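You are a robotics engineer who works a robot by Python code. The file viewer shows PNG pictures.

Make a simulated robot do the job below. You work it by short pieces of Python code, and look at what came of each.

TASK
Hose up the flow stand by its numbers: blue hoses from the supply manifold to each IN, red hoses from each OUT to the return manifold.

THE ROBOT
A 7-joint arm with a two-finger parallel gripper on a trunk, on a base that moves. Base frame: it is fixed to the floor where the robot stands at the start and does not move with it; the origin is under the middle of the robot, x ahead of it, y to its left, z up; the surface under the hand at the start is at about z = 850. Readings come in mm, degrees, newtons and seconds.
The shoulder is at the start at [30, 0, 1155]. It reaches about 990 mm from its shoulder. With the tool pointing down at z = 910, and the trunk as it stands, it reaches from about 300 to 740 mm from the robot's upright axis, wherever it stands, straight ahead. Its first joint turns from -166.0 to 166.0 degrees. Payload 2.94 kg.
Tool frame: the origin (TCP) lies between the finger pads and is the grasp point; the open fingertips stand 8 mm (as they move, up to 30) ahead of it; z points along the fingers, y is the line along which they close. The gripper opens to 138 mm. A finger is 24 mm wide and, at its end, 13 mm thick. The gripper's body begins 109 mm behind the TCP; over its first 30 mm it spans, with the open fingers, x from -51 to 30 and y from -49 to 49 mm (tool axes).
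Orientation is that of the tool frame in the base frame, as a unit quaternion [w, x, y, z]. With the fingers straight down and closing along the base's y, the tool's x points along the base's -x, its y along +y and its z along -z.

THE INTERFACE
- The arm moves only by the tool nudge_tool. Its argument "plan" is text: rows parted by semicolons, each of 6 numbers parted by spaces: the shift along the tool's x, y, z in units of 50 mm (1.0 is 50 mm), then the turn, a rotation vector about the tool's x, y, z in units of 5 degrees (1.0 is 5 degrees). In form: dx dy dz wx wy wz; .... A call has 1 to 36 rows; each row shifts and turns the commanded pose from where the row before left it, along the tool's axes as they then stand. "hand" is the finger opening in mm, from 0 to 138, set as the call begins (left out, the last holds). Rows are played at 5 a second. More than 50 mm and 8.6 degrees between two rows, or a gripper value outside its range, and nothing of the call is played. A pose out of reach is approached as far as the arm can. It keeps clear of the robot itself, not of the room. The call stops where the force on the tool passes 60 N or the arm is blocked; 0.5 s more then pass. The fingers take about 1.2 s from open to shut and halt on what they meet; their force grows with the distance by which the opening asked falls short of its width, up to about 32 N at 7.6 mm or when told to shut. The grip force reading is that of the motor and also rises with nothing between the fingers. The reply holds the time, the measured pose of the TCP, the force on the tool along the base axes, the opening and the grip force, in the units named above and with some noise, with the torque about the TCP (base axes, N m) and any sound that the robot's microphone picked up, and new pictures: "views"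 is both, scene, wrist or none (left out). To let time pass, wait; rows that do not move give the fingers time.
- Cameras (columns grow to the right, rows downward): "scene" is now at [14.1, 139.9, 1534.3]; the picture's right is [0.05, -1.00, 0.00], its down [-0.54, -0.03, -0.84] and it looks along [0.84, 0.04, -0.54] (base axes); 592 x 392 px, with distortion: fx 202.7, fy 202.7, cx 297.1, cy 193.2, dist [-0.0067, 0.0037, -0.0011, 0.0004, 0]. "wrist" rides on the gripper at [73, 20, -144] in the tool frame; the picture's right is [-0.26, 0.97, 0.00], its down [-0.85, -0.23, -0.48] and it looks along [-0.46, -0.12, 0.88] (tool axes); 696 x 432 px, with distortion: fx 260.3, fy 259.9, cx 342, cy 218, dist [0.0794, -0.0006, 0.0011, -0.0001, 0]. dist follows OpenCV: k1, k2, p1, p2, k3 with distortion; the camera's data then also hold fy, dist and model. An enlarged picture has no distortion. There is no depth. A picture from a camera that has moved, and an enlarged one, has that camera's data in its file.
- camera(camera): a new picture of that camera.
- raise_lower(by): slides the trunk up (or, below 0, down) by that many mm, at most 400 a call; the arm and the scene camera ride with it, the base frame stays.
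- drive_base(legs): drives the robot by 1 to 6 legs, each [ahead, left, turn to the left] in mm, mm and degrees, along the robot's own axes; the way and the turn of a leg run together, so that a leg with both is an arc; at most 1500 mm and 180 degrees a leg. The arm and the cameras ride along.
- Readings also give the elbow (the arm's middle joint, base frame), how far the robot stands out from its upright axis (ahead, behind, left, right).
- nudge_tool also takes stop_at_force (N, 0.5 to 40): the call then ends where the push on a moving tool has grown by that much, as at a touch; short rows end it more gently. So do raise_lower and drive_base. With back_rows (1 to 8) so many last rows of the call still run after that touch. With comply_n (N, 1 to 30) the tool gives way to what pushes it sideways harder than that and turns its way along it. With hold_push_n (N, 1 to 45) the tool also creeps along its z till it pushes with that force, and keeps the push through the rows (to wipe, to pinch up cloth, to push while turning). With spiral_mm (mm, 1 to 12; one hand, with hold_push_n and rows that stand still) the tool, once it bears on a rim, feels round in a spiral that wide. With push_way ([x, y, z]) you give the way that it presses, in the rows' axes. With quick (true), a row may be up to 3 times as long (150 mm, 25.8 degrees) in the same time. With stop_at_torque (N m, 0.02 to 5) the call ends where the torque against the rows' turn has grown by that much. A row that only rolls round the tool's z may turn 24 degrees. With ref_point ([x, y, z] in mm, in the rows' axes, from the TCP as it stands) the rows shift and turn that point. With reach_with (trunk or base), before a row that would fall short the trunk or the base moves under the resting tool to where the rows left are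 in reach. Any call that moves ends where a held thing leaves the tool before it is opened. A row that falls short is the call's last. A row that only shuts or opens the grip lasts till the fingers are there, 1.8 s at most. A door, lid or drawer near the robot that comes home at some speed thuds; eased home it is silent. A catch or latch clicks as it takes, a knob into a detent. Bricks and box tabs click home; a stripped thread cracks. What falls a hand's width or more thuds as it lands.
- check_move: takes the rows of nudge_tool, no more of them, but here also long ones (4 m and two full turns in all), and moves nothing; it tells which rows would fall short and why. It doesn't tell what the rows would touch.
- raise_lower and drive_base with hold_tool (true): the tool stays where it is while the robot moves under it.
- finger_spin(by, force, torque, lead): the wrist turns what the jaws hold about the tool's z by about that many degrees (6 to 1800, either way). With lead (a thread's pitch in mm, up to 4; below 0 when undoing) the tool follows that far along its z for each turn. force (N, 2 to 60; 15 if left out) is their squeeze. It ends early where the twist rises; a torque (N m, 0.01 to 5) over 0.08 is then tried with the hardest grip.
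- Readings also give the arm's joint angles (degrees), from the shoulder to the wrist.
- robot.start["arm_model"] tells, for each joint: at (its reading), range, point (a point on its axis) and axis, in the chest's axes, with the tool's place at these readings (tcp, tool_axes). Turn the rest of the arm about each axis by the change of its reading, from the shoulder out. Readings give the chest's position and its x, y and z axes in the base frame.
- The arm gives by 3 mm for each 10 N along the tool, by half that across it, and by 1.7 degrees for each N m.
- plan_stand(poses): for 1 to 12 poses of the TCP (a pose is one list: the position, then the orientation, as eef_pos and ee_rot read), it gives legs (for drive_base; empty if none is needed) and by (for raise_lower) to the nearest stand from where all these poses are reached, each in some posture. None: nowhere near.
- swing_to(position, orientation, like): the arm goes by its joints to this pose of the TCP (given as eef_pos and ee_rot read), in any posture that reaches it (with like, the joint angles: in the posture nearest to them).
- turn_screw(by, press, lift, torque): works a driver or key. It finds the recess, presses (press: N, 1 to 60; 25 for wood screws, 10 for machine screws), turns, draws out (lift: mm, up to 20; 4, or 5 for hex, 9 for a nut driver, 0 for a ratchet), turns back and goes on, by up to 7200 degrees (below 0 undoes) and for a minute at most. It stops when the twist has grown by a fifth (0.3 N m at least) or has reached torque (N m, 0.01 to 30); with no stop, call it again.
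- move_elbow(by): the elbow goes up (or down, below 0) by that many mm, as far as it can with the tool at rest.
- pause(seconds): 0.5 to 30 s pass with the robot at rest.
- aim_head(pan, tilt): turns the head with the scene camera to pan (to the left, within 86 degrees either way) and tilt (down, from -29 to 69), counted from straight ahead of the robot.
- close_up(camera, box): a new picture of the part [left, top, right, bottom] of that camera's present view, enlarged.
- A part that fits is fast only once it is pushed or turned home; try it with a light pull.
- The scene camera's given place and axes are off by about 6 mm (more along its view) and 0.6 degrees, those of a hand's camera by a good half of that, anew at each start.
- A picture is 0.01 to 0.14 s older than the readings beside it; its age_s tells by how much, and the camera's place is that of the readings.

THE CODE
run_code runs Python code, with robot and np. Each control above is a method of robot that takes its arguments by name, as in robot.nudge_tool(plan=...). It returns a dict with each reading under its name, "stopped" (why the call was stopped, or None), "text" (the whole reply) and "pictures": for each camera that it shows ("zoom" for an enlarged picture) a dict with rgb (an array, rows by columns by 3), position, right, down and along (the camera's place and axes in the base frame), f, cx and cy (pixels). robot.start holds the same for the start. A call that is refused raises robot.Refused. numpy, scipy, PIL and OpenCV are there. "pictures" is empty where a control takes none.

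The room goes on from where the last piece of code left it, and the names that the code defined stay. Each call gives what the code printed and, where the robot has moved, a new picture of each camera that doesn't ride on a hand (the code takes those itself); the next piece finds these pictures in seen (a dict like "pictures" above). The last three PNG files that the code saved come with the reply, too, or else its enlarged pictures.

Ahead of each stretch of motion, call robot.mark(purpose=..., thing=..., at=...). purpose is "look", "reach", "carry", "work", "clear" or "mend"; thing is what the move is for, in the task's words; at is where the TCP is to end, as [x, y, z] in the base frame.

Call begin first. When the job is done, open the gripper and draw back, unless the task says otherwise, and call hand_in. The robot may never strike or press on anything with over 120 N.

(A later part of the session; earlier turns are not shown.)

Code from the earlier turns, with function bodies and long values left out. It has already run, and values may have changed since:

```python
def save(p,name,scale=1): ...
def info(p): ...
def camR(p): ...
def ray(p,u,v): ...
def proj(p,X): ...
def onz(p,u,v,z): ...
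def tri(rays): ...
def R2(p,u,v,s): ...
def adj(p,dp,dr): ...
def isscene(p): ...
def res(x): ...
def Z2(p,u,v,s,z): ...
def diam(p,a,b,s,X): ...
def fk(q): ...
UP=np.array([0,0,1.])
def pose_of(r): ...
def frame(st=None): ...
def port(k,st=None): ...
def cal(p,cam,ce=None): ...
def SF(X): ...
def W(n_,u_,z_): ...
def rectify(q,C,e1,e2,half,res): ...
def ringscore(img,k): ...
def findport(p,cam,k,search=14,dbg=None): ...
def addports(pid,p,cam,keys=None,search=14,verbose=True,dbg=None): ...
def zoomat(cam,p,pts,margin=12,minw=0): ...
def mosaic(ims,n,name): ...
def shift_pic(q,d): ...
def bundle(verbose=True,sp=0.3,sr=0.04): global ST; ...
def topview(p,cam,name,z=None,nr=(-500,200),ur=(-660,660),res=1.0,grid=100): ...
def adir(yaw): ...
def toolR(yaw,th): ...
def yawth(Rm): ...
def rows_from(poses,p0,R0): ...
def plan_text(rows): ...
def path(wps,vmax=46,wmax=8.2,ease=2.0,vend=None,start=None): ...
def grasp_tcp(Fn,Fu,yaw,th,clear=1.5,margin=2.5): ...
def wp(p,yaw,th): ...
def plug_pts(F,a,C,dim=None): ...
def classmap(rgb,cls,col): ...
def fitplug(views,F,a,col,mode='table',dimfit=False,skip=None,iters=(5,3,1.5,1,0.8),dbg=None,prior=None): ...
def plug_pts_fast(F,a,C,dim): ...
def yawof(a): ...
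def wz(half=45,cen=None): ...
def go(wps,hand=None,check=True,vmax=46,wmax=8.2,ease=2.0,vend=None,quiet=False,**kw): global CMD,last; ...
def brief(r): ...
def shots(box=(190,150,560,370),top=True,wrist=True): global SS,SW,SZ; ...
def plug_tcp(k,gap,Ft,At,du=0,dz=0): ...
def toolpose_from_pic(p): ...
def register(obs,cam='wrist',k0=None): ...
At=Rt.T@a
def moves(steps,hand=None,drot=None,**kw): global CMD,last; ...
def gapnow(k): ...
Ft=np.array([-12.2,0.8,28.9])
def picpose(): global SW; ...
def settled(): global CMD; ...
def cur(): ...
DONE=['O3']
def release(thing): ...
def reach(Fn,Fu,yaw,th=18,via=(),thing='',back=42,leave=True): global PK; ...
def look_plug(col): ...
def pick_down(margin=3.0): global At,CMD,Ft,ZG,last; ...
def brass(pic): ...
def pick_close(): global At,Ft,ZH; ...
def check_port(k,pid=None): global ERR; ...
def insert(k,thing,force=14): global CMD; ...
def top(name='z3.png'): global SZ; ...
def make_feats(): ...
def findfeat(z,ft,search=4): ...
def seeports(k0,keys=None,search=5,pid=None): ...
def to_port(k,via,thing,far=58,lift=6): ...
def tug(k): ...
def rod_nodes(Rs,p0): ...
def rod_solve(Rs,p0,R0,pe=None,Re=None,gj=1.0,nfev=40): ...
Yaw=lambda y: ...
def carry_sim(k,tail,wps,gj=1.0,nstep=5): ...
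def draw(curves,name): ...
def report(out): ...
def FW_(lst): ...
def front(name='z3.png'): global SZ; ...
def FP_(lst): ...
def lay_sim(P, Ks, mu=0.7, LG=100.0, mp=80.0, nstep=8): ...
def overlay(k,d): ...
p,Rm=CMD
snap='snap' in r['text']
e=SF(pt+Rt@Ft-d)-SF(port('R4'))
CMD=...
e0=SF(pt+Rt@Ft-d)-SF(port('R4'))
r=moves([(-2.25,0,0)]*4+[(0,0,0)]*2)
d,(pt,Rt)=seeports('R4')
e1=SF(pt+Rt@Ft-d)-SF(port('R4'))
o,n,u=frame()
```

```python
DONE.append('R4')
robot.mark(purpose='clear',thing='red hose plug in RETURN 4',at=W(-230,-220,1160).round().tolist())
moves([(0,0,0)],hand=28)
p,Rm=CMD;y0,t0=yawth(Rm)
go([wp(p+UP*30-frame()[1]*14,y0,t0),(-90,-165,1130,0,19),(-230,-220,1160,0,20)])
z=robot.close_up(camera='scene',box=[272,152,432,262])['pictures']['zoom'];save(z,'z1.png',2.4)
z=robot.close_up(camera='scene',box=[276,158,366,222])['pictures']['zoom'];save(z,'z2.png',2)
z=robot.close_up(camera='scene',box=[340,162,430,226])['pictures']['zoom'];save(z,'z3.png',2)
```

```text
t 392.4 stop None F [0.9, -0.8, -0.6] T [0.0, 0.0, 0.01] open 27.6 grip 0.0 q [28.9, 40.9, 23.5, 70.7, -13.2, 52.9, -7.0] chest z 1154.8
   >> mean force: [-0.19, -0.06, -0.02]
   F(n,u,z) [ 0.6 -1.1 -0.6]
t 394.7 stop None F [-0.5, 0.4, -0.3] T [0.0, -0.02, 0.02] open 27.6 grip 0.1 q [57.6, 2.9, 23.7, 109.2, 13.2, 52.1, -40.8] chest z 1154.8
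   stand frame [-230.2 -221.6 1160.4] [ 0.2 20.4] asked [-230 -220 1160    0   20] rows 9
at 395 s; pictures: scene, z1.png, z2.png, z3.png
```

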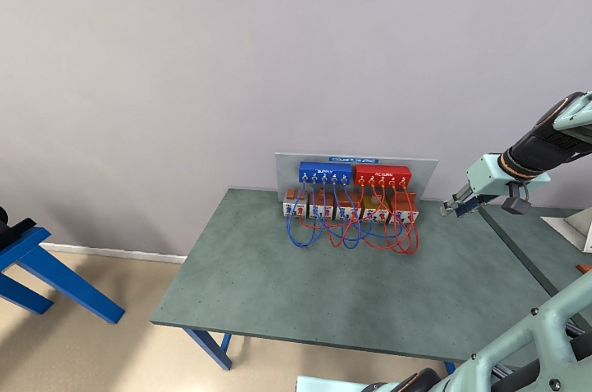

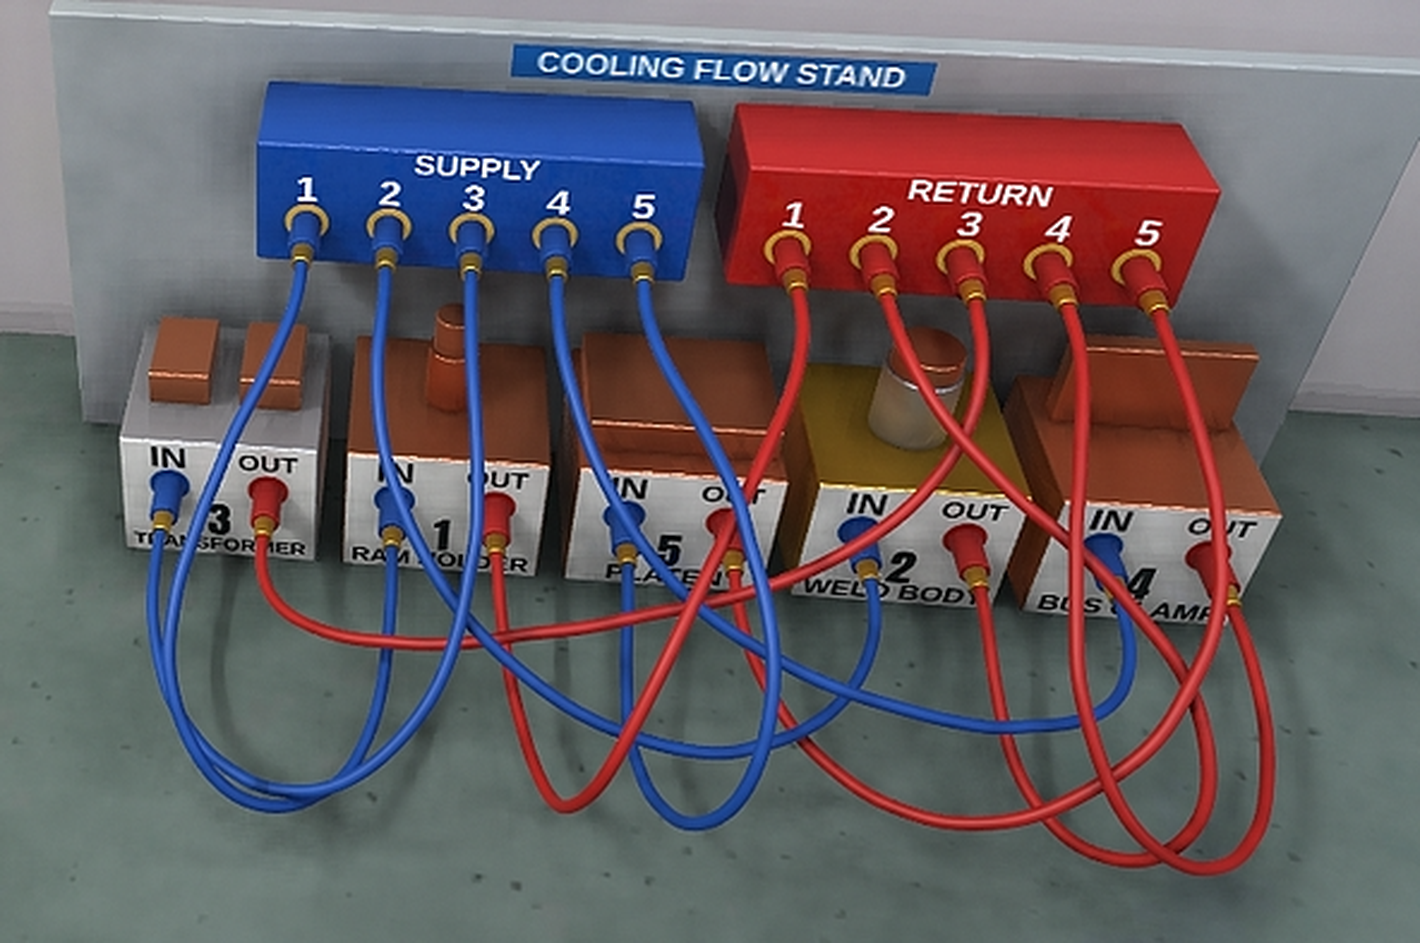

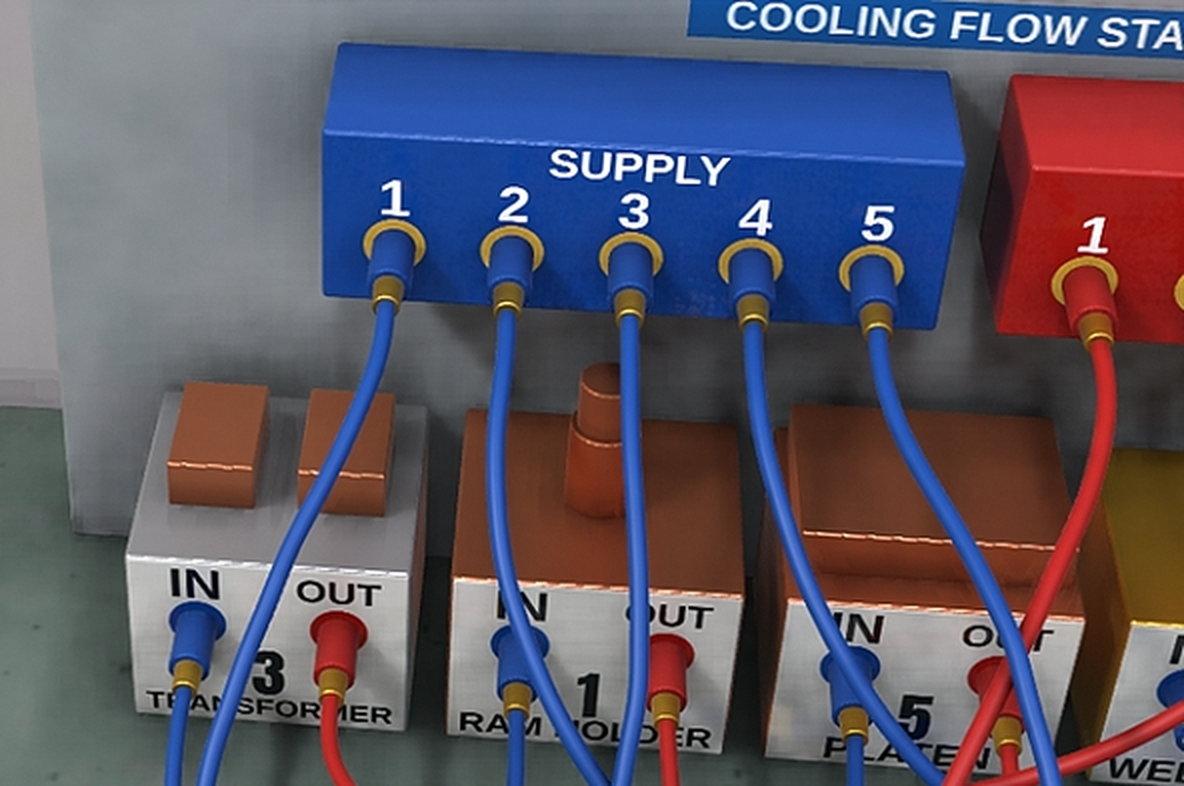

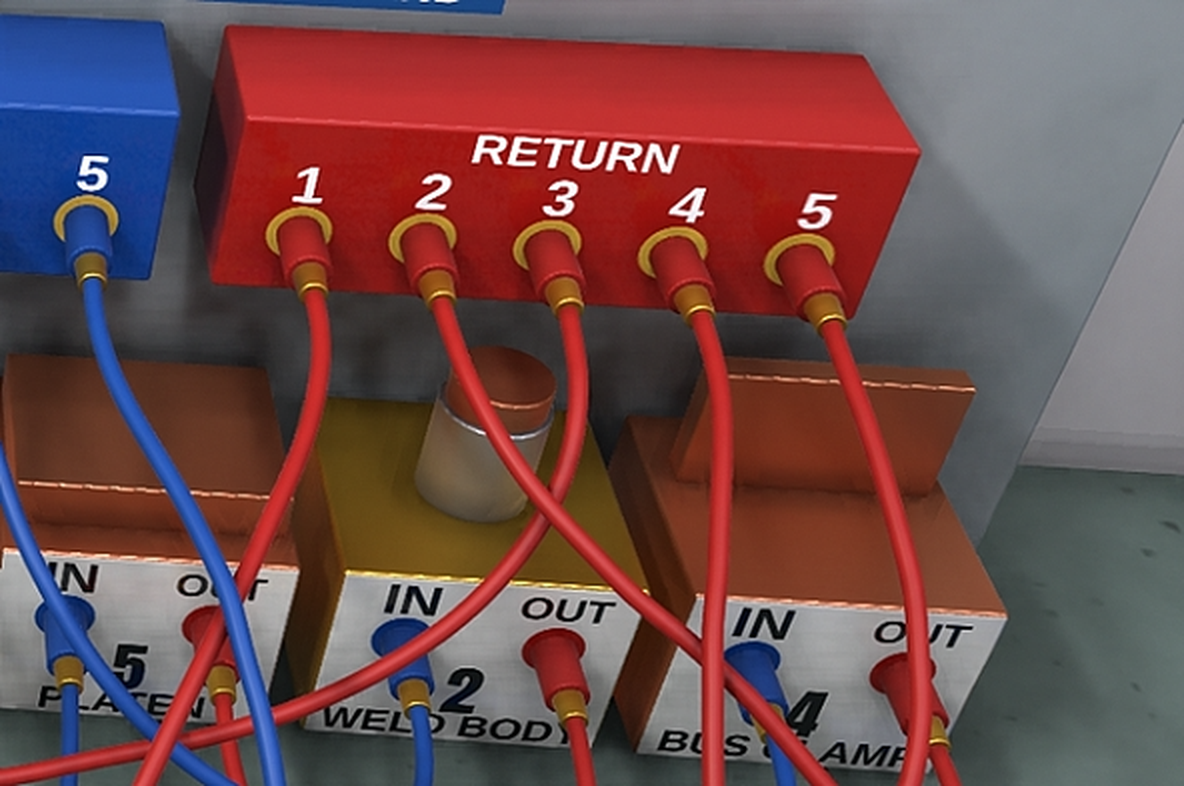

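Request:
hand_in()

```text
Handed in.
```

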